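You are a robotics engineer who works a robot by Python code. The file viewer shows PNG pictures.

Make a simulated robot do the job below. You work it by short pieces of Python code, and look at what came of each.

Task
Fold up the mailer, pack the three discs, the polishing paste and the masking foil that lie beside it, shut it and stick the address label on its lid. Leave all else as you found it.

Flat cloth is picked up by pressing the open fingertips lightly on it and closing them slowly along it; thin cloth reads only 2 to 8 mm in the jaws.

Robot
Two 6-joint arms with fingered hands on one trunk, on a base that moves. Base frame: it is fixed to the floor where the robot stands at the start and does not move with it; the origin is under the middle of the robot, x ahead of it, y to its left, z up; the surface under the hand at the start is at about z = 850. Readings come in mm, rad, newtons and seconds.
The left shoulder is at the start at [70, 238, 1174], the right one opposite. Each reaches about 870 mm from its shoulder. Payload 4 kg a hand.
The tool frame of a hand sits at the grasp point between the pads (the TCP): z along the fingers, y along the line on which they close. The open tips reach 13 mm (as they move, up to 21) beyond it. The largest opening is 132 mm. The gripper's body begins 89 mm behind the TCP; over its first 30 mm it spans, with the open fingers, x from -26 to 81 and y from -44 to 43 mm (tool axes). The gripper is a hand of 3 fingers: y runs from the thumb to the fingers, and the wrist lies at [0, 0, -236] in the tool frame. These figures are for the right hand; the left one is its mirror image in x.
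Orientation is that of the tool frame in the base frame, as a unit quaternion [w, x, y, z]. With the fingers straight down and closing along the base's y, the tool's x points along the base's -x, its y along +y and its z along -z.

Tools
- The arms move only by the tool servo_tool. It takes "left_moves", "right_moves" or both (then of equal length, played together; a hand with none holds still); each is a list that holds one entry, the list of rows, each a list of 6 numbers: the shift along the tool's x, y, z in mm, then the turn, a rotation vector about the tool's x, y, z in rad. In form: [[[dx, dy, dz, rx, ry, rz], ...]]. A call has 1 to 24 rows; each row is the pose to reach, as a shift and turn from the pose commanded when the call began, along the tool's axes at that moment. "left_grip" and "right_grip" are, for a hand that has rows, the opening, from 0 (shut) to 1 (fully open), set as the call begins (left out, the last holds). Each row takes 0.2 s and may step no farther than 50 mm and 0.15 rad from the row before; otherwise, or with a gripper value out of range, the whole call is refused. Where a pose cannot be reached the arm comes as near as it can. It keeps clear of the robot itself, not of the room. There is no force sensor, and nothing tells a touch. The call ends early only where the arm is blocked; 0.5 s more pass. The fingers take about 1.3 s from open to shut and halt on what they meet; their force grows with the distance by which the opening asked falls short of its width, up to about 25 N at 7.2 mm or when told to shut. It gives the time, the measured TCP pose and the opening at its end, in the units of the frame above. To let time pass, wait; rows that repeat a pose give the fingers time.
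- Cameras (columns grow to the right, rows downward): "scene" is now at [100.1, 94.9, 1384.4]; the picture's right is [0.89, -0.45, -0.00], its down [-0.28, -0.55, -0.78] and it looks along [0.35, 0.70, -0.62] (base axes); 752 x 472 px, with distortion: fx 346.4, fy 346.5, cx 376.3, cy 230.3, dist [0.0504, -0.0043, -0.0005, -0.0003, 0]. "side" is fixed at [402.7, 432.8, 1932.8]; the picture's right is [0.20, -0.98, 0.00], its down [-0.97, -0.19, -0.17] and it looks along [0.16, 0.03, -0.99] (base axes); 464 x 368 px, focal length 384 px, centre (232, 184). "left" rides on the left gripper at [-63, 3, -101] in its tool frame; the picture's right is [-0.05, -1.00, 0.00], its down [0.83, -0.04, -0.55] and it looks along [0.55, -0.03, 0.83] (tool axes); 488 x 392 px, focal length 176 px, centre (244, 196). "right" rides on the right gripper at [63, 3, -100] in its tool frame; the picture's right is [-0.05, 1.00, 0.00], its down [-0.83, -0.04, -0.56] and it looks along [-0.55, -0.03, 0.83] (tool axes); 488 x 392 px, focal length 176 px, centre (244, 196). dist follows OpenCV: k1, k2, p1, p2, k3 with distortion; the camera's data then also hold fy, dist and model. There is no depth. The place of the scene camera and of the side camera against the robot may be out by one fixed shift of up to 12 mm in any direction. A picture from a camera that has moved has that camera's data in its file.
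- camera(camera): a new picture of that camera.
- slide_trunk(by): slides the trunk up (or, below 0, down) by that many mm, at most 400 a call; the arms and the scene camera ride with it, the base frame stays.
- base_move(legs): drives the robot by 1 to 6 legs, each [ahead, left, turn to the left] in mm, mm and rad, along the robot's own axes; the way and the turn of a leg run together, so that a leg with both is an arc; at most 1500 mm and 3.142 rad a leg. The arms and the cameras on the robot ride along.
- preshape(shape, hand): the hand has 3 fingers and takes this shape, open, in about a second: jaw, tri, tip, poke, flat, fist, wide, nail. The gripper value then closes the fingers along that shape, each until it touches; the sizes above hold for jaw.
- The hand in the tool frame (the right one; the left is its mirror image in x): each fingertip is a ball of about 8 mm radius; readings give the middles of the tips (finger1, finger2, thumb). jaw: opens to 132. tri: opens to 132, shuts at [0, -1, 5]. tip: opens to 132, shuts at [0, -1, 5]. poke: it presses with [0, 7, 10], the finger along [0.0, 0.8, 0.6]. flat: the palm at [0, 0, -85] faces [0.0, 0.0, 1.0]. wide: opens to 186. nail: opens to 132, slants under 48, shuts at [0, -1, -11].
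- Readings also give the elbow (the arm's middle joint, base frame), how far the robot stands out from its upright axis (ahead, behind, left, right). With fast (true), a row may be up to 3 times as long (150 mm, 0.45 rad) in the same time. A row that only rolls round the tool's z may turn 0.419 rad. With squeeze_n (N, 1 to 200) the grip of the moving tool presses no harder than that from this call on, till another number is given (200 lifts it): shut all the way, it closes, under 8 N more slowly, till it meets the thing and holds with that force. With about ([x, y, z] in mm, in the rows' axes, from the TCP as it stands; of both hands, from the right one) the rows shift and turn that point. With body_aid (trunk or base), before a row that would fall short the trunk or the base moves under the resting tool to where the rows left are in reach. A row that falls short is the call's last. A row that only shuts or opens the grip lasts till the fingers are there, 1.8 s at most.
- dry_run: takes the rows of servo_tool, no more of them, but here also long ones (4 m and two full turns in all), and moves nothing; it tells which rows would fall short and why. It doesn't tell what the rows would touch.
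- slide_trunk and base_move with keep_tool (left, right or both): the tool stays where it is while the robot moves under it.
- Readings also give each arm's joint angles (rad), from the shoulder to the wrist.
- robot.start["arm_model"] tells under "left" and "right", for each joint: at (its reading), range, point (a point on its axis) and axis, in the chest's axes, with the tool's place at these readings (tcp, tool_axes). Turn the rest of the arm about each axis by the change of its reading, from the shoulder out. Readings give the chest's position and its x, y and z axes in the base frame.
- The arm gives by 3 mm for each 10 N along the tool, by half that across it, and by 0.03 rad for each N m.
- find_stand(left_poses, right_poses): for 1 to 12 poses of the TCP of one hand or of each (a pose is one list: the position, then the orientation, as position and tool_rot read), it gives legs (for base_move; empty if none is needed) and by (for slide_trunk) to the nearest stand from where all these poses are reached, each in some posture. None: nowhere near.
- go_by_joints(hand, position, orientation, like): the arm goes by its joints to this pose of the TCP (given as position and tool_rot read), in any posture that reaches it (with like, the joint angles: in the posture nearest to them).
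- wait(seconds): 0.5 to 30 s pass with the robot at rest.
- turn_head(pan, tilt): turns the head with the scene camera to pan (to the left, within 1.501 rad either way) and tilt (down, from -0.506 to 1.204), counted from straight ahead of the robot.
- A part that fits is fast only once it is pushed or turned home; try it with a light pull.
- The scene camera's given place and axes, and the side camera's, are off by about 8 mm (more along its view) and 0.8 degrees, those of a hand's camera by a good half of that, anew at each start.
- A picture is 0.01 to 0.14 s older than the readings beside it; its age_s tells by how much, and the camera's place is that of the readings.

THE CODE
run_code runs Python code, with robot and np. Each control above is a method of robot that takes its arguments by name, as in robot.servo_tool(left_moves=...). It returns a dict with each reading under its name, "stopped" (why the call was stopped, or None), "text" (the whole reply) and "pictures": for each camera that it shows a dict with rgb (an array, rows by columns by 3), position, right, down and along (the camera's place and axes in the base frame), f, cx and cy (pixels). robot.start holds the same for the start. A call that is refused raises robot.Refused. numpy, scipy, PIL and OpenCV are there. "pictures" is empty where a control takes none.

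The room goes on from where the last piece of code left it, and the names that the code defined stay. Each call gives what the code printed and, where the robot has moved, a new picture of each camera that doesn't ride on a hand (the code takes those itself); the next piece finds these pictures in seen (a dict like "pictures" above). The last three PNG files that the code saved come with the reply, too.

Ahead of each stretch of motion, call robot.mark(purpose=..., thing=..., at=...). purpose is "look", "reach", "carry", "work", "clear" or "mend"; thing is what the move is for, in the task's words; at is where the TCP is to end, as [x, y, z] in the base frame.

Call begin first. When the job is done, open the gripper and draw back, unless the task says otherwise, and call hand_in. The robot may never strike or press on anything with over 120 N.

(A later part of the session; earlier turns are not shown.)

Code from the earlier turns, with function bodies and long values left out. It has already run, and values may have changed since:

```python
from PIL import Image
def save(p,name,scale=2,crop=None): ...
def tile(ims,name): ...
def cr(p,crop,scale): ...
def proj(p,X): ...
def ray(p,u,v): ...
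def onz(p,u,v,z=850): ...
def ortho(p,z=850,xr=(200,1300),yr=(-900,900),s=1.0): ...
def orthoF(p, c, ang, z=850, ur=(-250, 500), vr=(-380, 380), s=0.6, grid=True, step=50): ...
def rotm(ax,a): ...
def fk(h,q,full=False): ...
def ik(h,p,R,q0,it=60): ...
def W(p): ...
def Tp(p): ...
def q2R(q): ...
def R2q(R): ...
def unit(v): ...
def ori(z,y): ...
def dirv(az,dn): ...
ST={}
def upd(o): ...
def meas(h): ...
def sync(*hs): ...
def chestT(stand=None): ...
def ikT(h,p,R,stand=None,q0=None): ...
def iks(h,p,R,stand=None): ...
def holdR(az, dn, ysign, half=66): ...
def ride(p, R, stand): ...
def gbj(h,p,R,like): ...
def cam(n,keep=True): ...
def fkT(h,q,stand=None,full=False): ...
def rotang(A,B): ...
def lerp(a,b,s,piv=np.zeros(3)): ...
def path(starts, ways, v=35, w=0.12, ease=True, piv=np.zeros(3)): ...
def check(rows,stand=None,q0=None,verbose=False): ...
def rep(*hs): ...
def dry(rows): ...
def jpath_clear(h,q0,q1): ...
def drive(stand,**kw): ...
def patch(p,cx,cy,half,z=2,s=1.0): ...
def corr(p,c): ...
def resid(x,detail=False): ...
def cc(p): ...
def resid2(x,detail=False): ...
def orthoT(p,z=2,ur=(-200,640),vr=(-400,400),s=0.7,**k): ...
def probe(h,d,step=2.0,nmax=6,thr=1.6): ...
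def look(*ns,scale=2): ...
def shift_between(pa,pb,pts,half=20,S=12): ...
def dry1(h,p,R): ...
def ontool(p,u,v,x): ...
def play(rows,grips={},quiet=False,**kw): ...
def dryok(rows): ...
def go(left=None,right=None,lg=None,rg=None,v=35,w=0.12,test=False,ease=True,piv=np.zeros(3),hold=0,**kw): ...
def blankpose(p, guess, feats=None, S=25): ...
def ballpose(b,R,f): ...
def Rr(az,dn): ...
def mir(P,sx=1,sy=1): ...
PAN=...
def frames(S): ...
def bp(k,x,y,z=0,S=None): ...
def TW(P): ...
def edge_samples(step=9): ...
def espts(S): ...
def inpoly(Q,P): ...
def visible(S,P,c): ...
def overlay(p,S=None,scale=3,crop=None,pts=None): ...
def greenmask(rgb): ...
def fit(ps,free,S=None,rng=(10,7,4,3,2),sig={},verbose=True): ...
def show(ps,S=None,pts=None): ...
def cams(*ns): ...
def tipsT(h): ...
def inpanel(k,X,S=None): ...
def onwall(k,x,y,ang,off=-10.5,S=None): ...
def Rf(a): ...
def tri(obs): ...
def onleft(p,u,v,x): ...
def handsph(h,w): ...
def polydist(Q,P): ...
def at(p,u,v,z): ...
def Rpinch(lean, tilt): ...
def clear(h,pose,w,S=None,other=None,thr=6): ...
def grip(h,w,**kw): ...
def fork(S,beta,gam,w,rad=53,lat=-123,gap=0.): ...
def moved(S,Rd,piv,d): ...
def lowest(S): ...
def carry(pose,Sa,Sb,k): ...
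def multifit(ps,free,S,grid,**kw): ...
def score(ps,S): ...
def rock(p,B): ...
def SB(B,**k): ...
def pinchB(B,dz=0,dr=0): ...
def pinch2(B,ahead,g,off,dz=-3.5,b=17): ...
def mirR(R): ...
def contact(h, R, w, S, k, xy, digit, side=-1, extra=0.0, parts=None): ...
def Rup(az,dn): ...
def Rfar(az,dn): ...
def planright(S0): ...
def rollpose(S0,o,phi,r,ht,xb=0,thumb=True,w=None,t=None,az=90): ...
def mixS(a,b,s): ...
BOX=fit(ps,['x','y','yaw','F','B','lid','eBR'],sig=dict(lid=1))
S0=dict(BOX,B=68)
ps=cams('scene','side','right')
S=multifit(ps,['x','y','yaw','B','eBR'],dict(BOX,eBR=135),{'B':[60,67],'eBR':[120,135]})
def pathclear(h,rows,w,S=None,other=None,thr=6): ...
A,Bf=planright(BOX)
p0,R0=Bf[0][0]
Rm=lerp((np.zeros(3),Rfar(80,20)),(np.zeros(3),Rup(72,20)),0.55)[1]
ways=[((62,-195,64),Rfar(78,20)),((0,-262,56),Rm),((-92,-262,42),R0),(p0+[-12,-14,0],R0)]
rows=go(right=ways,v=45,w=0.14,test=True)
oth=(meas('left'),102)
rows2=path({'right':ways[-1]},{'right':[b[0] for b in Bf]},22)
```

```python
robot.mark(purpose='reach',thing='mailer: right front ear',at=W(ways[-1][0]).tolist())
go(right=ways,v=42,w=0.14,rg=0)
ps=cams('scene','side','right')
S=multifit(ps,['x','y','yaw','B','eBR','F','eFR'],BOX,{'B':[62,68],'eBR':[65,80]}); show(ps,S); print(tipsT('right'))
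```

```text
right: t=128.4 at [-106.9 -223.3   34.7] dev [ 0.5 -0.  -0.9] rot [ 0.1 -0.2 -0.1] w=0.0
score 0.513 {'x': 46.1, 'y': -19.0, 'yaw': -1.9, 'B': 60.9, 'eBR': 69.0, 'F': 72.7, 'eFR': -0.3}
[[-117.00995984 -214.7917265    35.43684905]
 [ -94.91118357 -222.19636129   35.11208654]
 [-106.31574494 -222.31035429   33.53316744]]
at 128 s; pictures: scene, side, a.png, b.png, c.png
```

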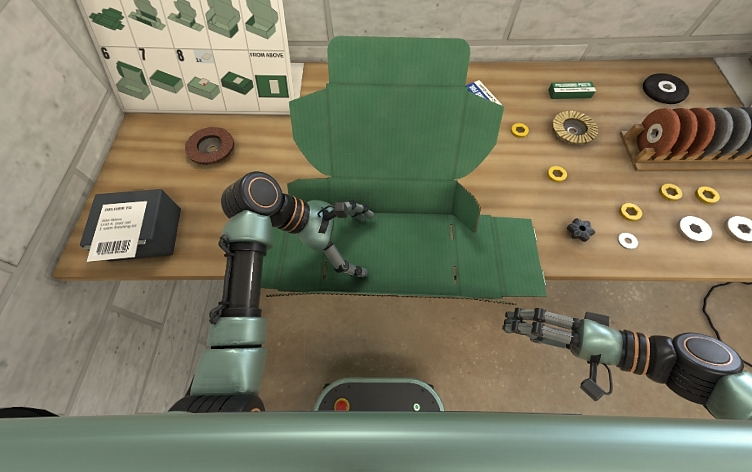

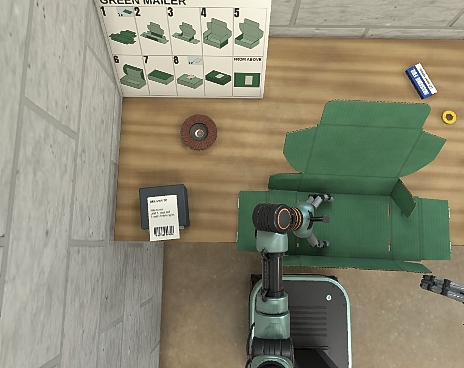

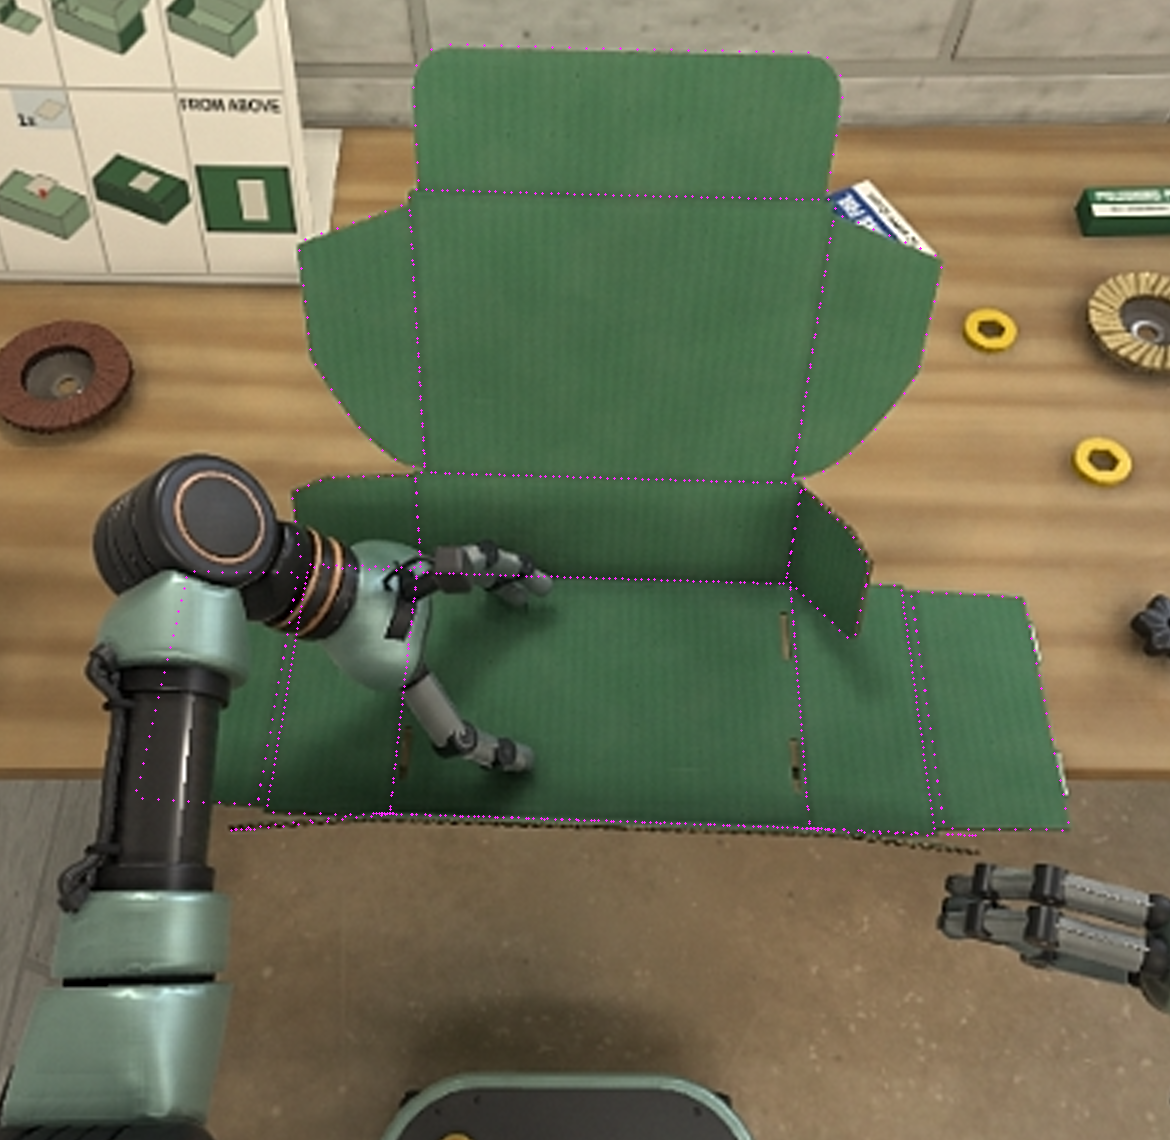

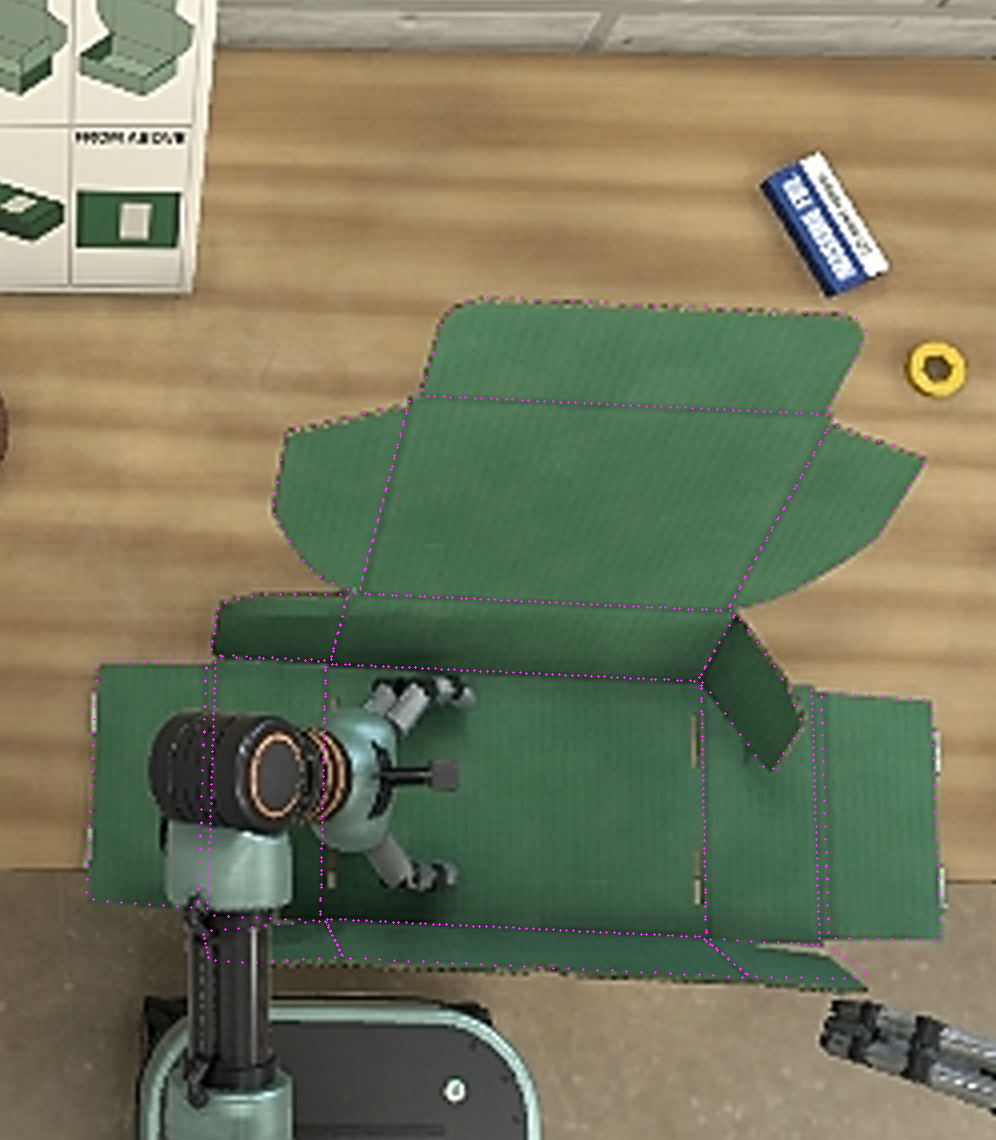

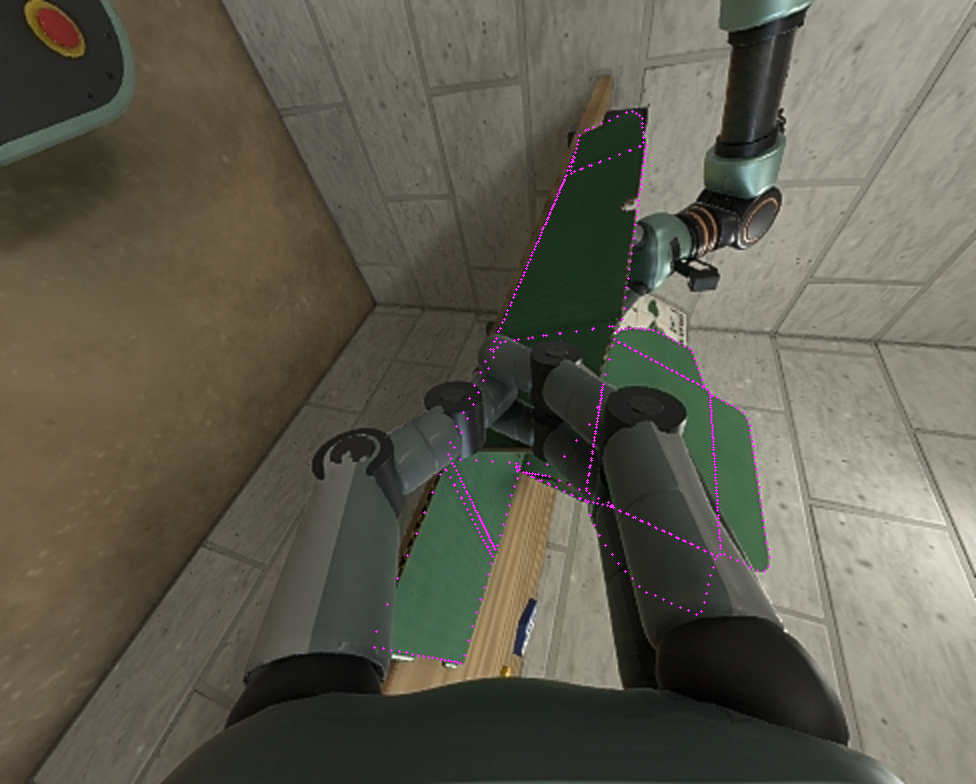

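```python
BOX.update(x=45.5,y=-19.4,yaw=-1.7,B=61,eBR=69,F=73,eFR=-8)
A,Bf=planright(dict(BOX,F=74))
ways=[b[0] for b in Bf]
for (p,R),w,S in Bf: print(S['eFR'],clear('right',(p,R),0,dict(S,eBR=69),oth))
robot.mark(purpose='work',thing='mailer: right front ear',at=W(ways[-1][0]).tolist())
go(right=ways,v=22)
ps=cams('scene','side','right')
S=multifit(ps,['x','y','yaw','F','eFR','B','eBR'],dict(BOX,eFR=135),{'F':[66,73],'eFR':[122,135]}); show(ps,S); print(tipsT('right'))
```

```text
-8 [('eFR', 'f21', -0.3)]
25 [('eFR', 'f2tip', -0.4)]
60 [('eFR', 'f2tip', -0.0)]
90 [('eFR', 'f1tip', -0.5)]
115 [('eFR', 'f1tip', -0.3)]
137 [('eFR', 'f1tip', -0.0)]
 right: t=131.0 at [  -2.7 -114.7   61.4] dev [1.3 1.7 0.6] rot [0.1 0.  0.2] w=0.0
score 0.399 {'x': 46.9, 'y': -18.8, 'yaw': -1.5, 'F': 76.8, 'eFR': 137.4, 'B': 61.2, 'eBR': 70.8}
[[ -15.65628003 -111.98428755   62.16435318]
 [   7.31697982 -108.06409504   61.77522244]
 [  -2.68303847 -113.55818382   60.23100011]]
at 131 s; pictures: scene, side, a.png, b.png, c.png
```

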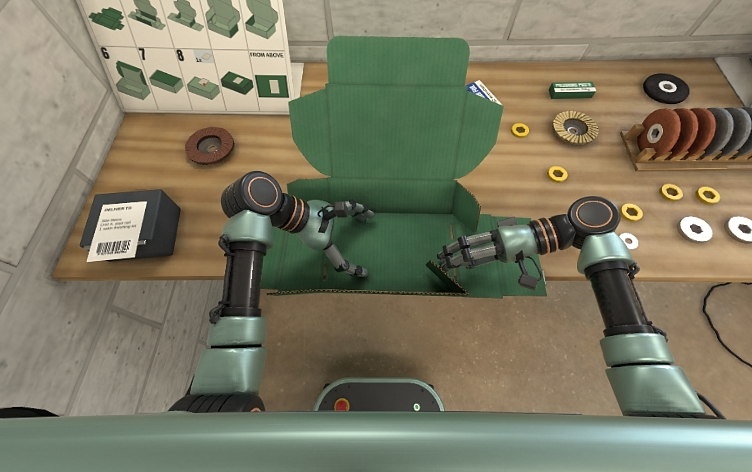

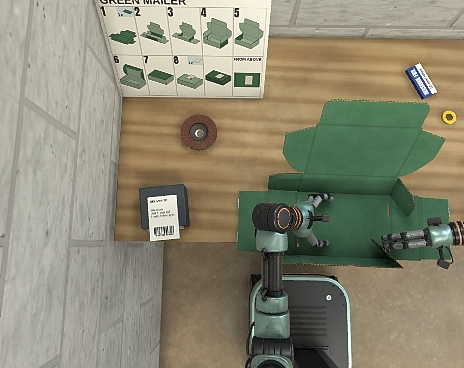

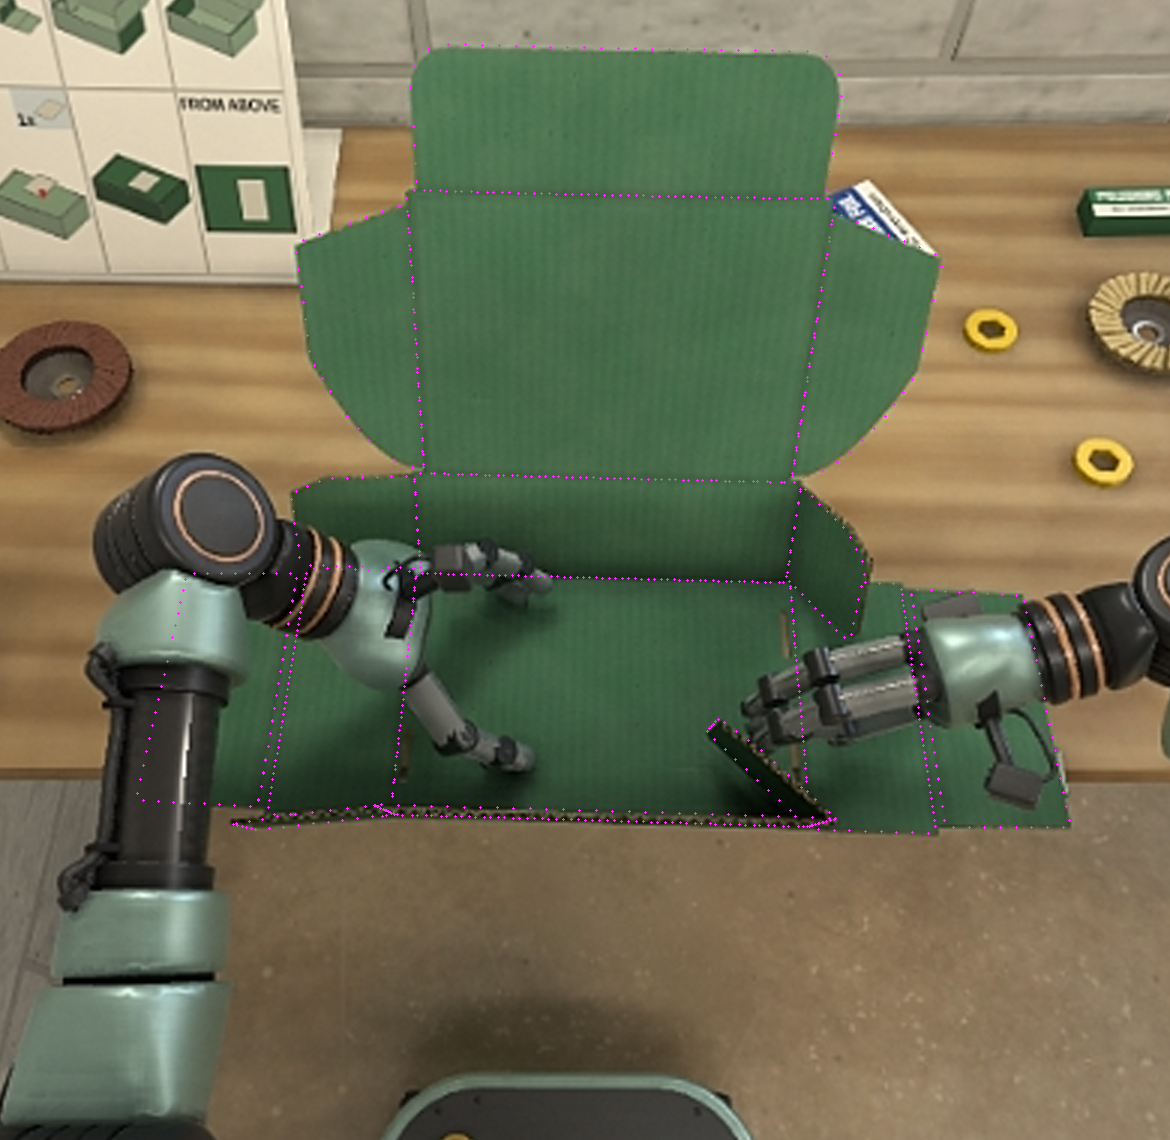

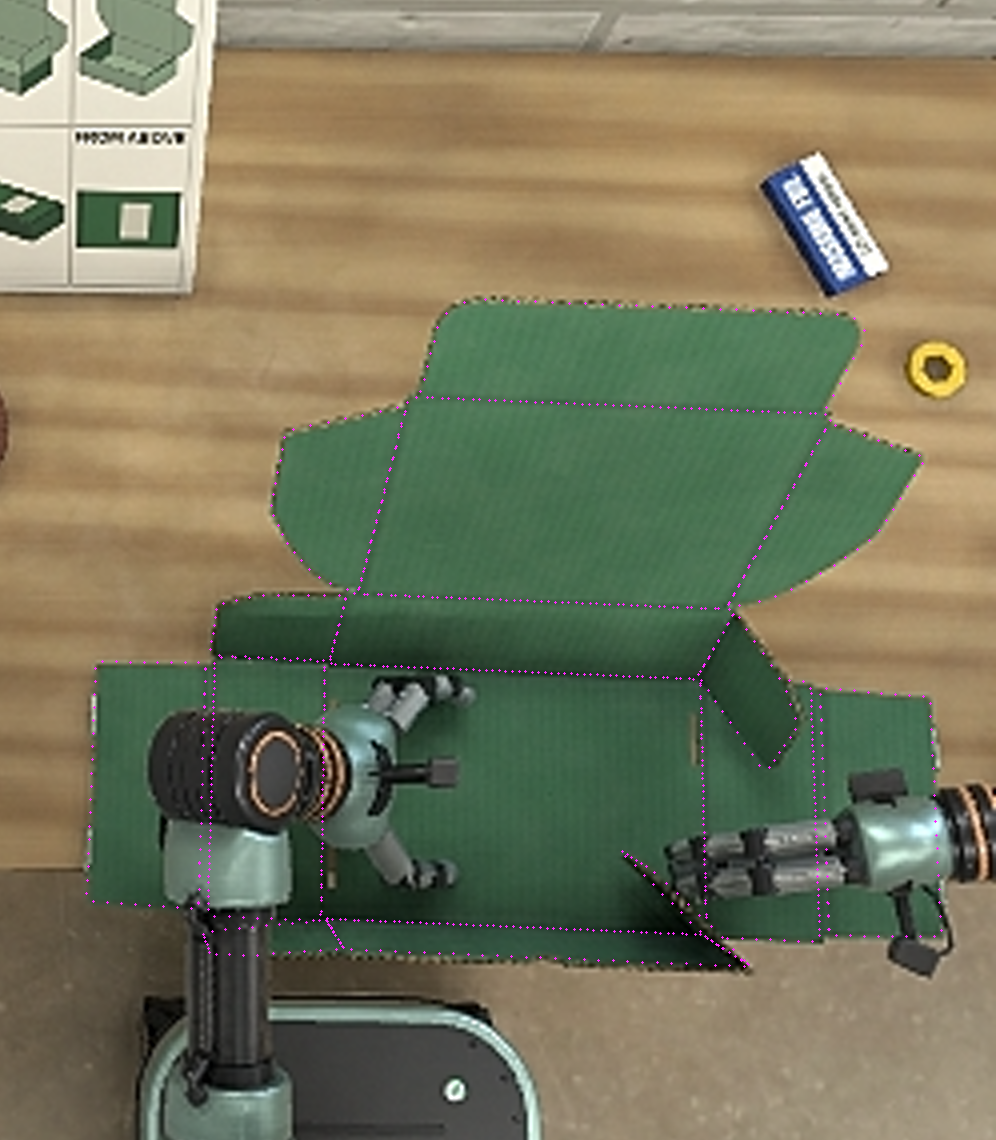

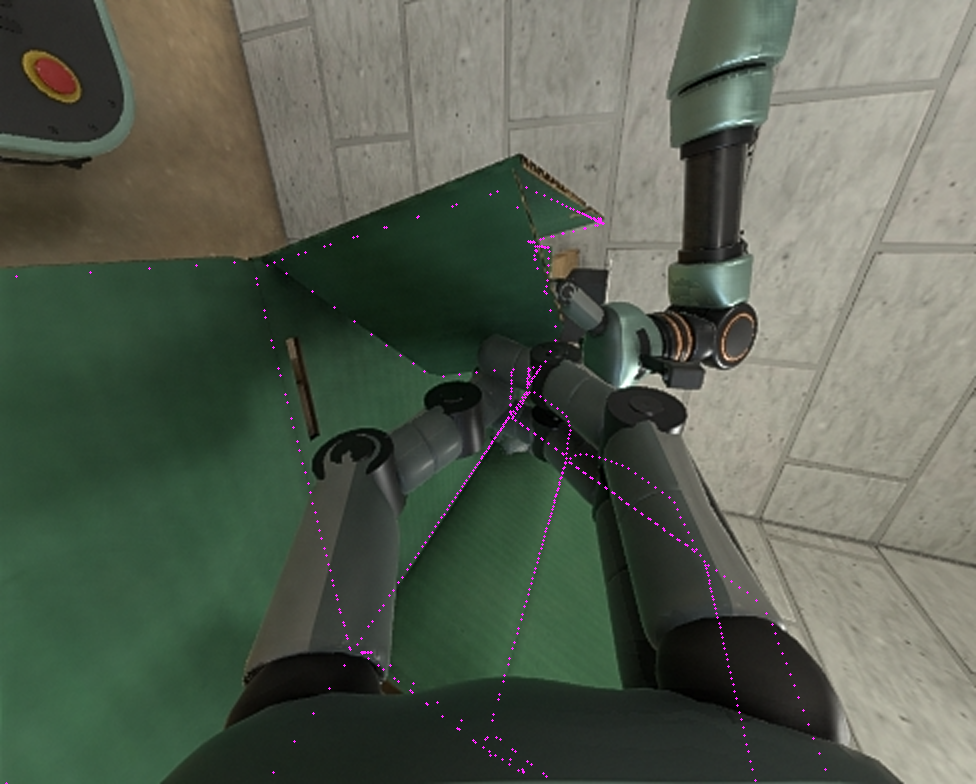

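```python
BOX.update(x=46.5,y=-19,yaw=-1.5,eFR=70,eBR=70,F=73,B=61)
def ears(S,o):
    e=max(70,90-(90-o)*0.9); return dict(S,eFR=e,eBR=e)
def rp(o,phi,r,ht=None,xb=0,w=None,t=None,az=90,dz=0):
    (p,R),w_,S=rollpose(ears(BOX,o),o,phi,r,ht,xb,ht is not None,w,t,az); return (p+[0,0,dz],R),w_,S
keys=[rp(0,0,38,None,-72,70,0,68,-8),rp(25,15,38,None,-70,70,0,70,-3),rp(50,30,38,None,-45,70,8,80),rp(72,45,42,None,-15,70,18,88),rp(88,62,46,50),rp(90,90,52,50),rp(90,120,58,36),rp(90,150,52,24),rp(90,178,44,28)]
q=np.array(ST['right_joint angles'])
for (p,R),w,S in keys:
    q,e=ikT('right',p,R,None,q)
    print((S['oR'],S['iR']*2),p.round(0),'dn',np.degrees(np.arcsin(-R[2,2])).round(0),'w',round(w),q.round(2),round(e,1),clear('right',(p,R),w,S,oth))
```

```text
(0, 0.0) [ -34. -277.  -59.] dn 0.0 w 70 [-0.04  0.44  0.    0.66  2.17 -1.65 -2.41] 0.0 [('iR', 'f21', -4.3)]
(25, 15.0) [ -32. -266.    9.] dn 0.0 w 70 [-0.28  0.55  0.    1.17  2.3  -1.47 -2.18] 0.0 [('iR', 'f1tip', -0.4)]
(50, 30.0) [  -6. -230.   61.] dn 8.0 w 70 [-0.25  0.61  0.    1.48  2.11 -1.39 -1.88] 0.0 [('iR', 'f1tip', -2.1), ('table', 'th1', 3.9)]
(72, 45.0) [  27. -182.   84.] dn 18.0 w 70 [-0.09  0.51  0.    1.62  1.77 -1.48 -1.6 ] 0.0 [('iR', 'f1tip', -0.4)]
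(88, 62.0) [  43. -143.   87.] dn 36.0 w 63 [-0.    0.35  0.    1.82  1.3  -1.62 -1.32] 0.0 [('oR', 'thtip', -0.4), ('iR', 'f1tip', 0.0)]
(90, 90.0) [  44. -131.   77.] dn 58.0 w 61 [ 0.06  0.07  0.    1.97  0.68 -1.93 -1.27] 0.1 [('oR', 'thtip', -0.5), ('iR', 'f1tip', 0.0)]
(90, 120.0) [  44. -128.   54.] dn 71.0 w 57 [ 0.06 -0.16  0.    1.96  0.19 -2.01 -1.45] 0.1 [('oR', 'thtip', -0.6), ('iR', 'f1tip', -0.0)]
(90, 150.0) [  43. -137.   38.] dn 73.0 w 35 [ 0.05 -0.15  0.    1.93  0.16 -1.97 -1.48] 0.0 [('oR', 'thtip', -0.7), ('iR', 'f1tip', -0.1)]
(90, 178.0) [  43. -149.   37.] dn 77.0 w 11 [ 0.05 -0.16  0.    1.94  0.08 -1.98 -1.51] 0.0 [('eFR', 'f1tip', 4.8), ('oR', 'thtip', -0.8), ('iR', 'f2tip', -0.2)]
at 131 s; pictures: none, as the robot has not moved
```

```python
keys=[rp(0,0,40,None,-72,70,0,66,-16),rp(25,15,38,None,-72,70,0,70,-4),rp(50,30,38,None,-60,70,8,78,-1),rp(72,45,42,None,-25,70,18,88)]
pK,RK=keys[0][0]
ways=[((-6,-215,64),Rup(90,20)),((-78,-285,48),Rup(70,12)),((-80,-290,-58),RK),(pK,RK)]
rows=go(right=ways,v=42,w=0.14,test=True)
pathclear('right',rows['right'],[0,0,0,0,70]+[70]*50,BOX,oth)
print('--')
for i in range(3):
    for s in (0.25,0.5,0.75,1):
        pose=lerp(keys[i][0],keys[i+1][0],s); print(i,s,[c for c in clear('right',pose,70,mixS(keys[i][2],keys[i+1][2],s),oth)])
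```

```text
check right: n=10 err=0.3 margin=0.35 jump=0.35 end=[-0.03, 0.43, 0.0, 0.6, 2.18, -1.65, -2.45]
0 [  -4. -137.   61.] [('eFR', 'th1', -9.3)]
1 [  -5. -177.   63.] [('eFR', 'f2tip', -8.0)]
8 [ -54. -283.  -63.] [('iR', 'f21', 4.6)]
9 [ -34. -279.  -67.] [('iR', 'f21', 3.6)]
--
0 0.25 []
0 0.5 []
0 0.75 [('iR', 'f1tip', 3.1)]
0 1 [('iR', 'f1tip', 0.4)]
1 0.25 [('iR', 'f1tip', -1.4)]
1 0.5 [('iR', 'f1tip', -3.0)]
1 0.75 [('iR', 'f1tip', -3.6)]
1 1 [('iR', 'f1tip', -2.3)]
2 0.25 [('iR', 'f1tip', -3.3)]
2 0.5 [('iR', 'f1tip', -3.7)]
2 0.75 [('iR', 'f1tip', -2.8)]
2 1 [('iR', 'f1tip', -0.4)]
at 133 s; pictures: scene, side
```

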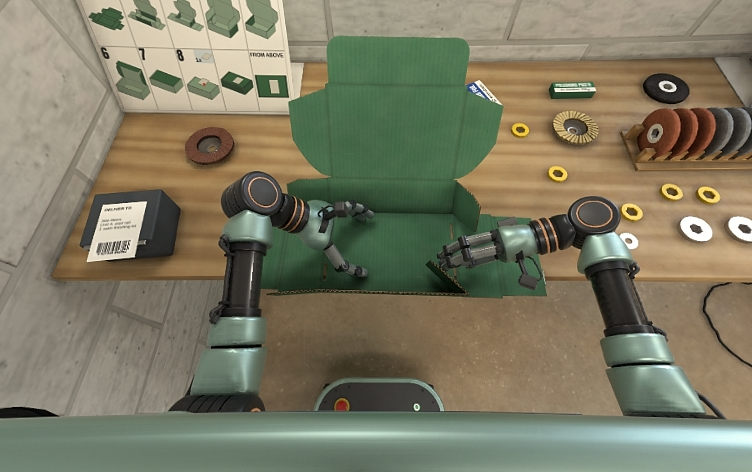

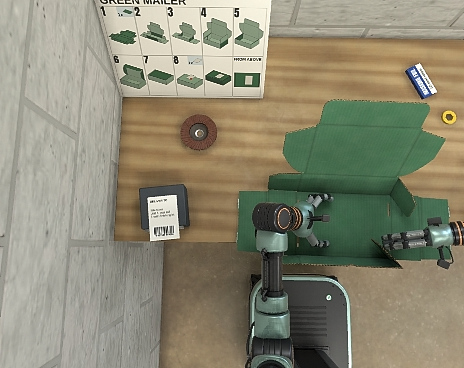

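```python
robot.mark(purpose='reach',thing='mailer: right side flap',at=W(pK).tolist())
go(right=ways[:2],v=45,w=0.14,quiet=True)
go(right=ways[2:],v=40,w=0.14,rg=70)
ps=cams('scene','side','right')
S=multifit(ps,['x','y','yaw','F','eFR','B','eBR'],BOX,{'F':[68,75],'eFR':[66,76]}); show(ps,S); print(tipsT('right'))
```

```text
right: t=136.4 at [ -31.6 -277.2  -67.9] dev [ 2.6  1.4 -0.9] rot [0.3 0.1 0.1] w=69.9
score 0.441 {'x': 47.3, 'y': -19.1, 'yaw': -1.4, 'F': 74.6, 'eFR': 73.2, 'B': 61.1, 'eBR': 70.3}
[[ -40.3162555  -268.47985224  -24.84454829]
 [ -18.91058882 -278.65553736  -24.52382111]
 [ -29.81753385 -273.42796915 -112.68436263]]
at 136 s; pictures: scene, side, a.png, b.png, c.png
```

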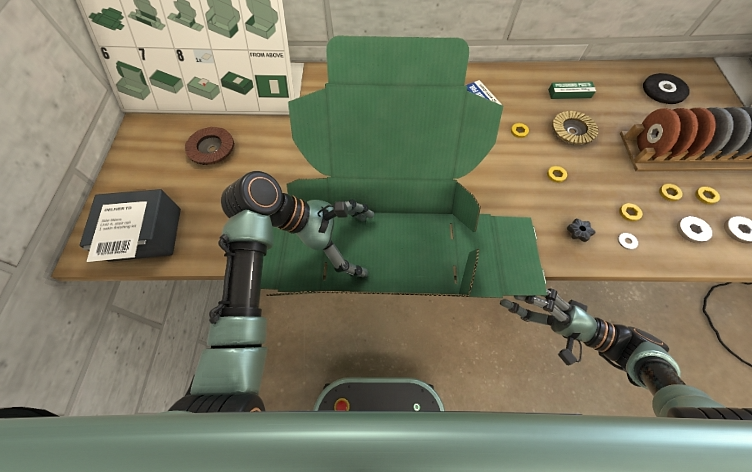

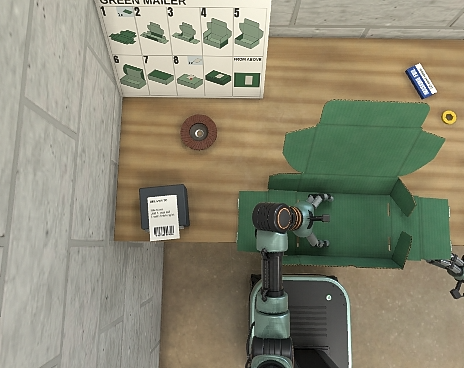

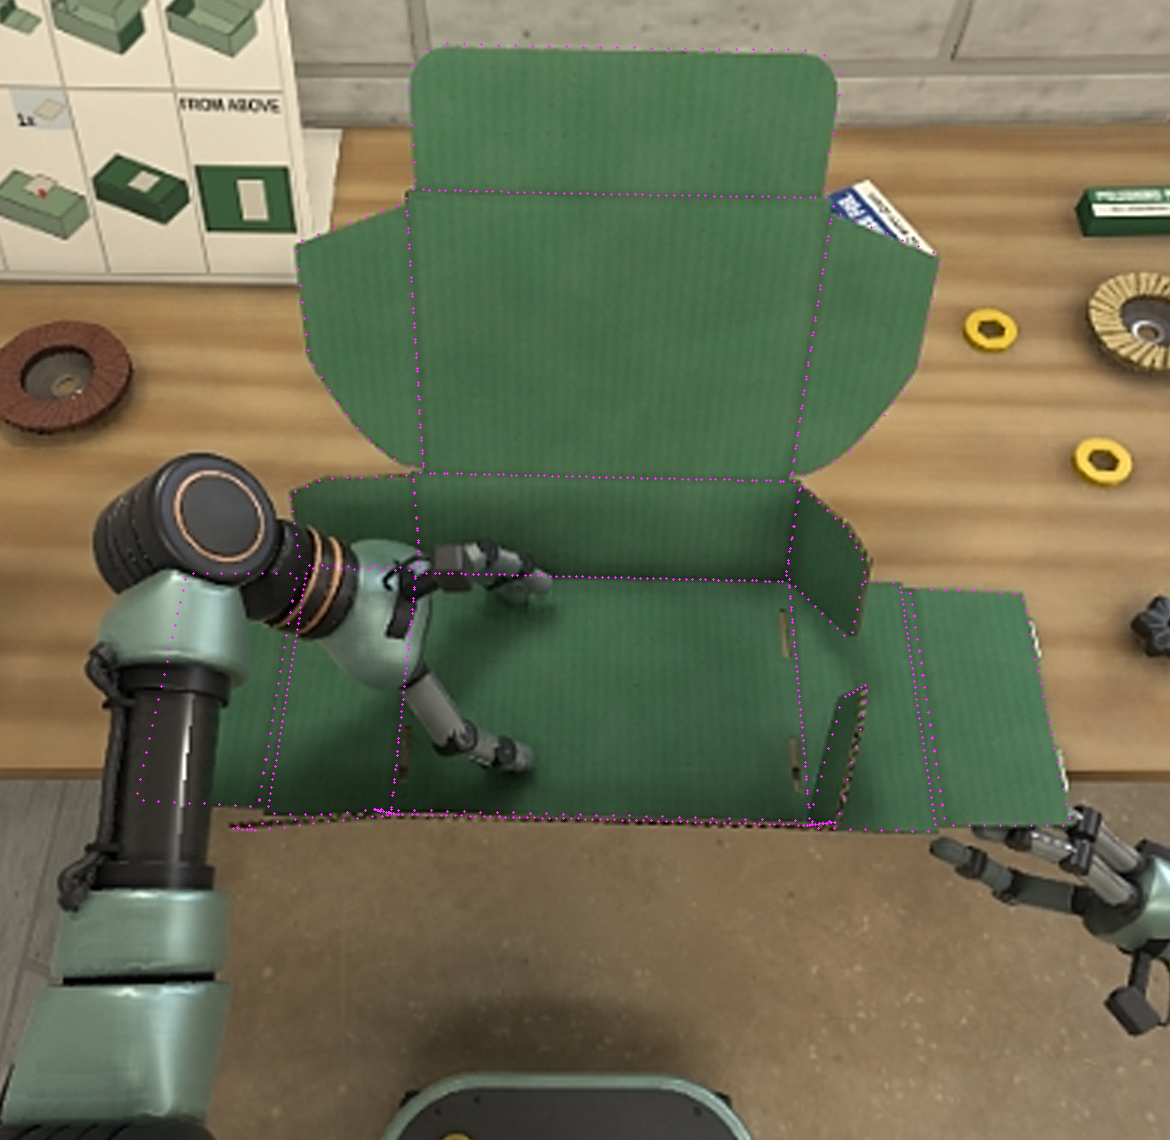

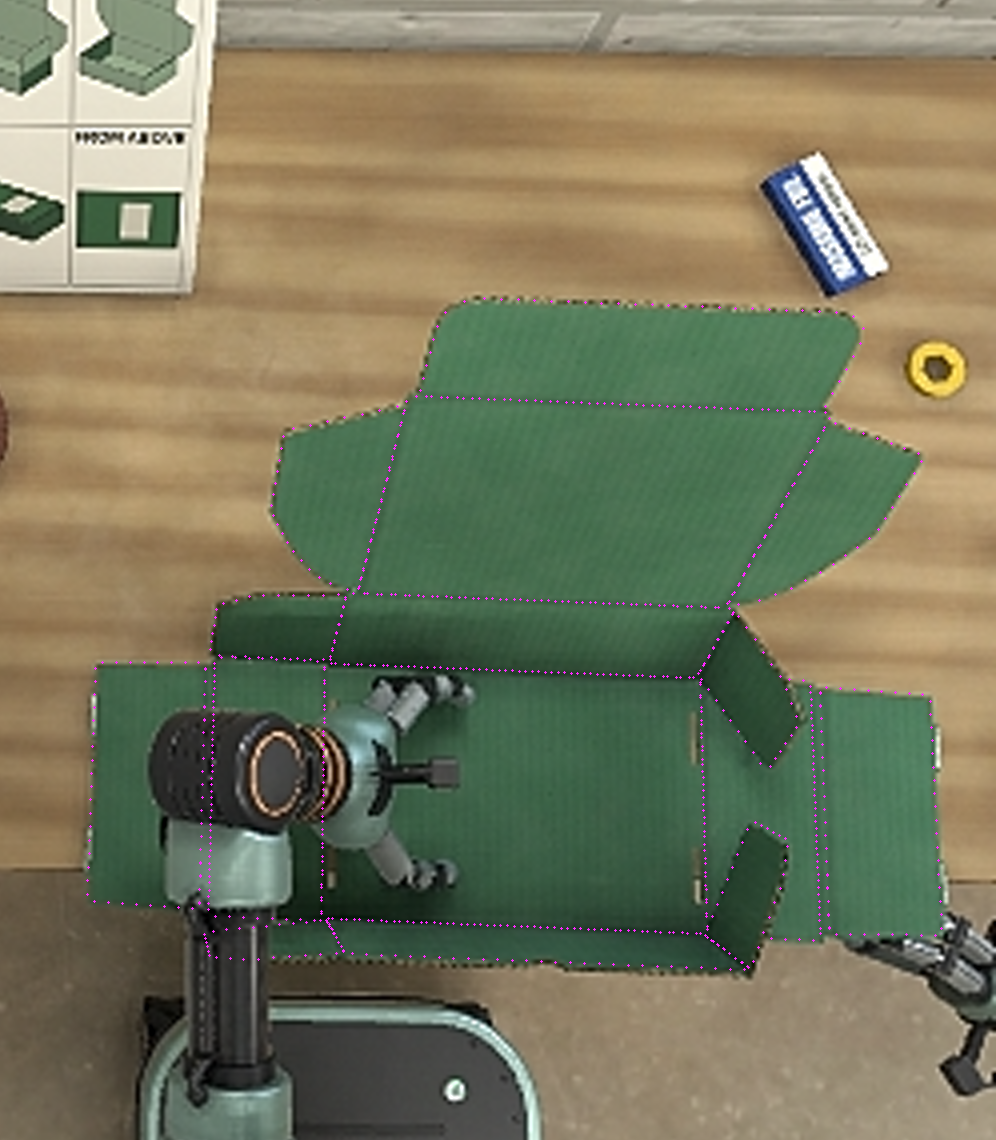

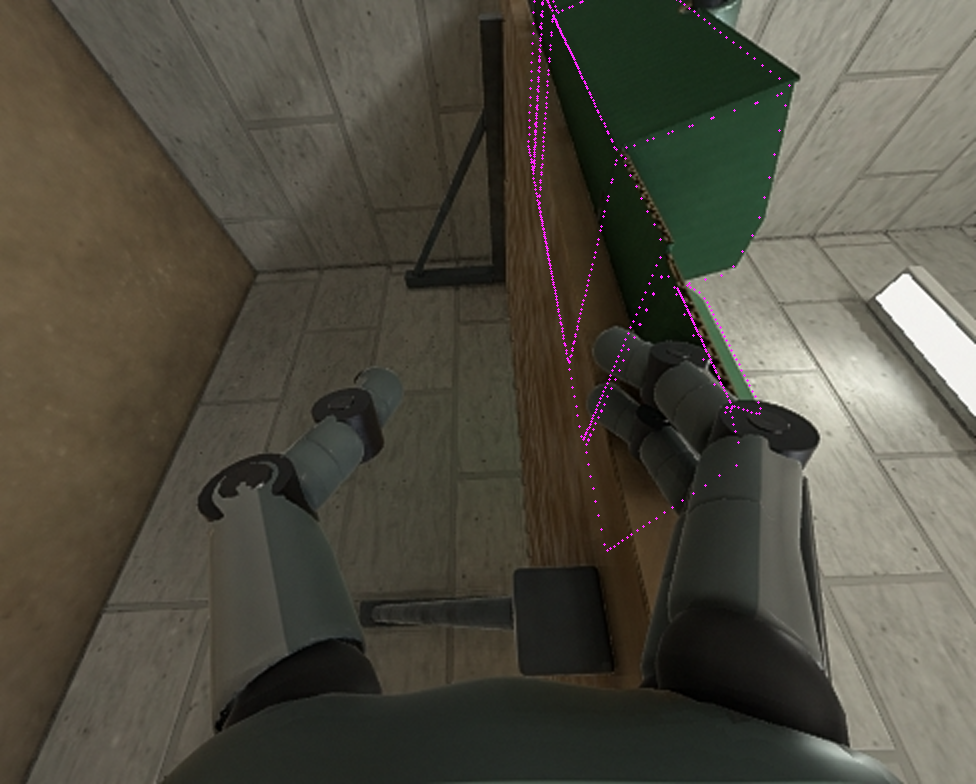

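```python
BOX.update(x=46.8,y=-19,yaw=-1.45,F=74,eFR=73)
keys=[rp(25,15,38,None,-72,70,0,70,-4),rp(50,30,38,None,-60,70,8,78,-1),rp(72,45,42,None,-25,70,18,88)]
robot.mark(purpose='work',thing='mailer: right side wall',at=W(keys[-1][0][0]).tolist())
go(right=[k[0] for k in keys],v=24); rep('left')
ps=cams('scene','side','right')
def fitroll(ps,S0,side='R',grid=None,free=None,**kw):
    free=free or ['x','y','yaw','o'+side,'i'+side,'F','B','eF'+side,'eB'+side]
    S=multifit(ps,free,S0,grid,**kw); return S
S=fitroll(ps,dict(keys[-1][2]),grid={'oR':[55,65,75],'iR':[15,30,45]}); show(ps,S); print(tipsT('right'))
```

```text
right: t=138.9 at [  18.4 -182.1   84.1] dev [ 1.4 -0.2 -0.3] rot [0.3 0.1 0.1] w=71.8
 left: t=138.9 at [53.  34.4 19.7] dev [-1.1 -2.4  5.2] rot [-0.3  0.7  0.2] w=103.2
score 0.501 {'x': 46.6, 'y': -18.7, 'yaw': -1.5, 'oR': 76.0, 'iR': 8.3, 'F': 74.1, 'B': 58.5, 'eFR': 73.7, 'eBR': 85.7}
[[   7.88602487 -161.6975936   125.68303047]
 [  31.39824564 -165.55637424  124.1256973 ]
 [  17.90177805 -191.88146366   40.20070085]]
at 139 s; pictures: scene, side, a.png, b.png, c.png
```

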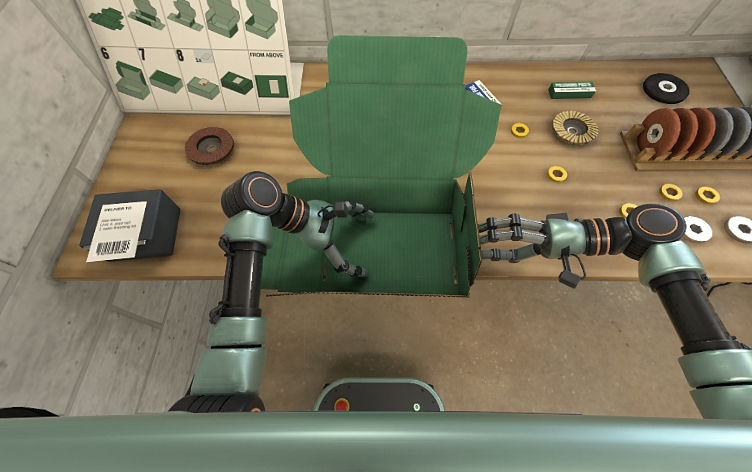

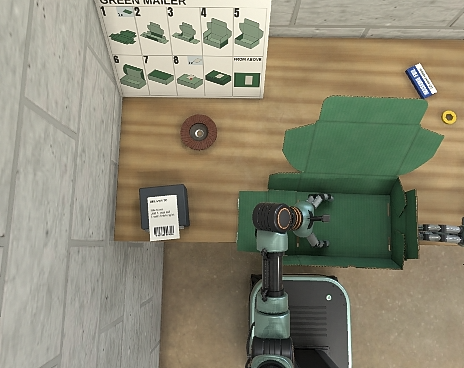

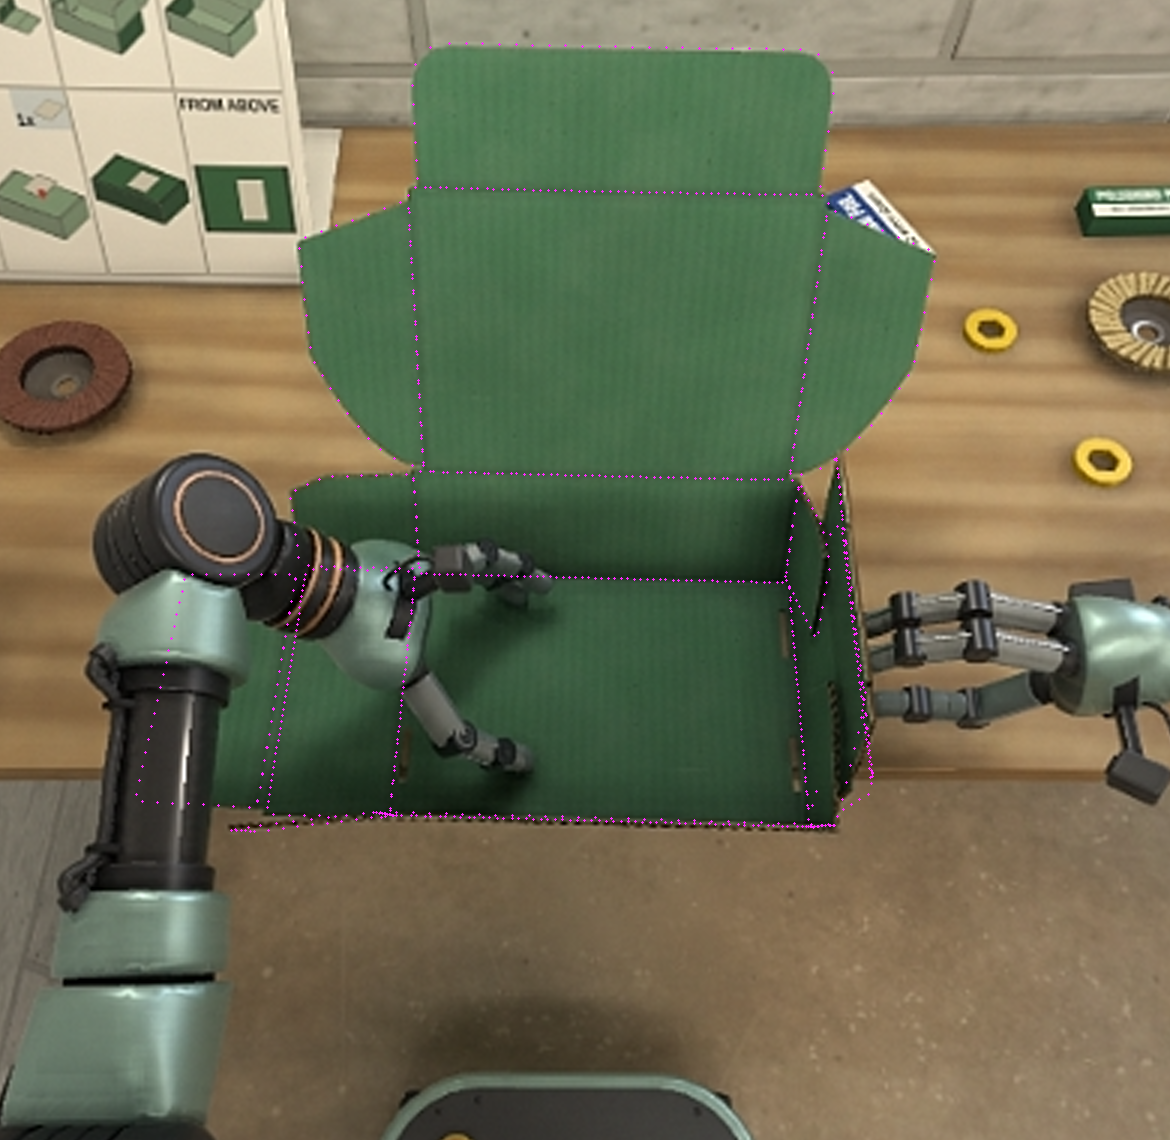

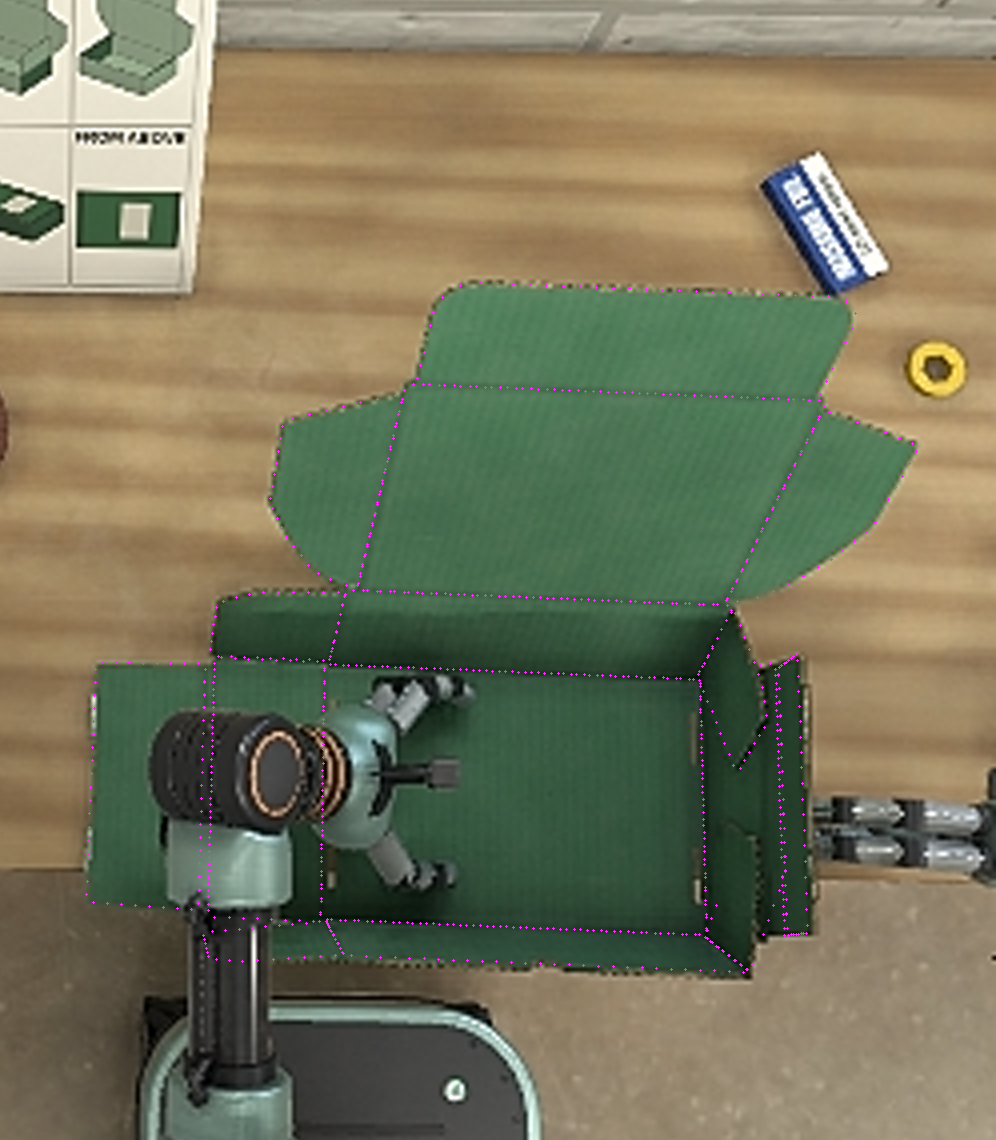

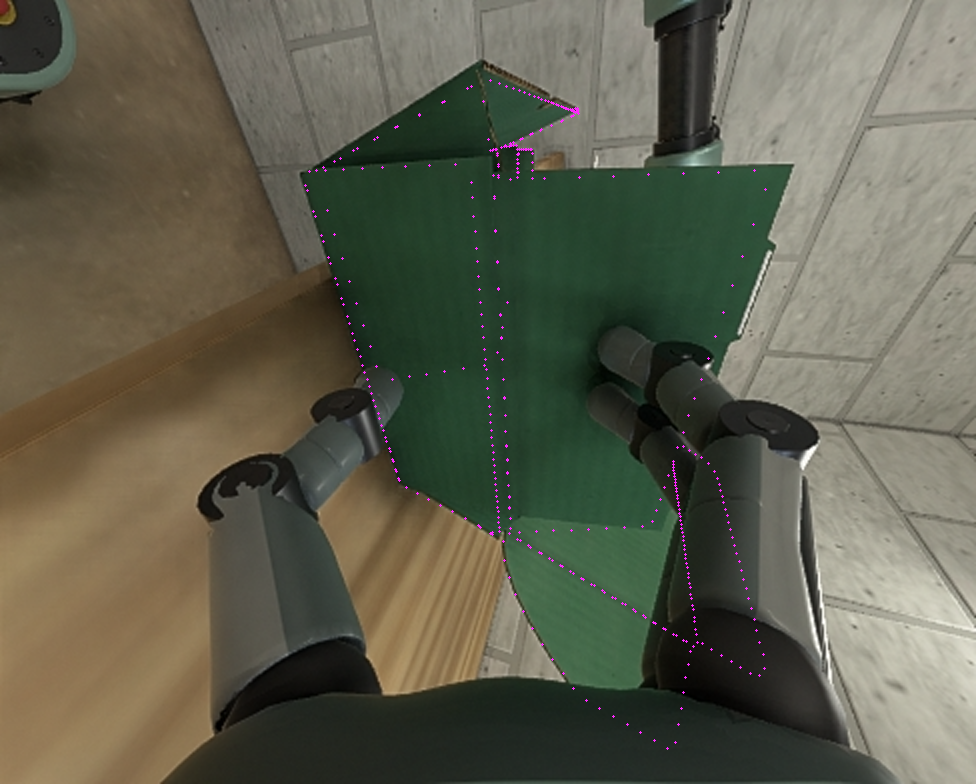

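```python
S0=dict(BOX,oR=84,sR=5,iR=5,eFR=86,eBR=86,B=59)
S=multifit(ps,['x','y','yaw','oR','sR','iR','F','B','eFR','eBR'],S0,{'oR':[78,82,86],'iR':[2,8]},sig={'sR':5},rng=(6,4,3,2)); 
print(inpanel('iR',tipsT('right')[0],S) if 'inpanel' in globals() else '')
print(clear('right',meas('right'),71,S,oth,12))
Image.fromarray(overlay(ps[0],S,8,(420,150,520,310))).save('a.png')
Image.fromarray(overlay(ps[1],S,10,(365,160,445,280))).save('b.png')
Image.fromarray(overlay(ps[2],S,2)).save('c.png')
```

```text
score 0.515 {'x': 46.8, 'y': -18.7, 'yaw': -1.5, 'oR': 86.0, 'sR': 3.2, 'iR': 9.3, 'F': 73.9, 'B': 58.6, 'eFR': 85.6, 'eBR': 86.3}
[ -35.2 -256.   -11.2]
[('iR', 'f1tip', 3.6)]
at 139 s; pictures: a.png, b.png, c.png
```

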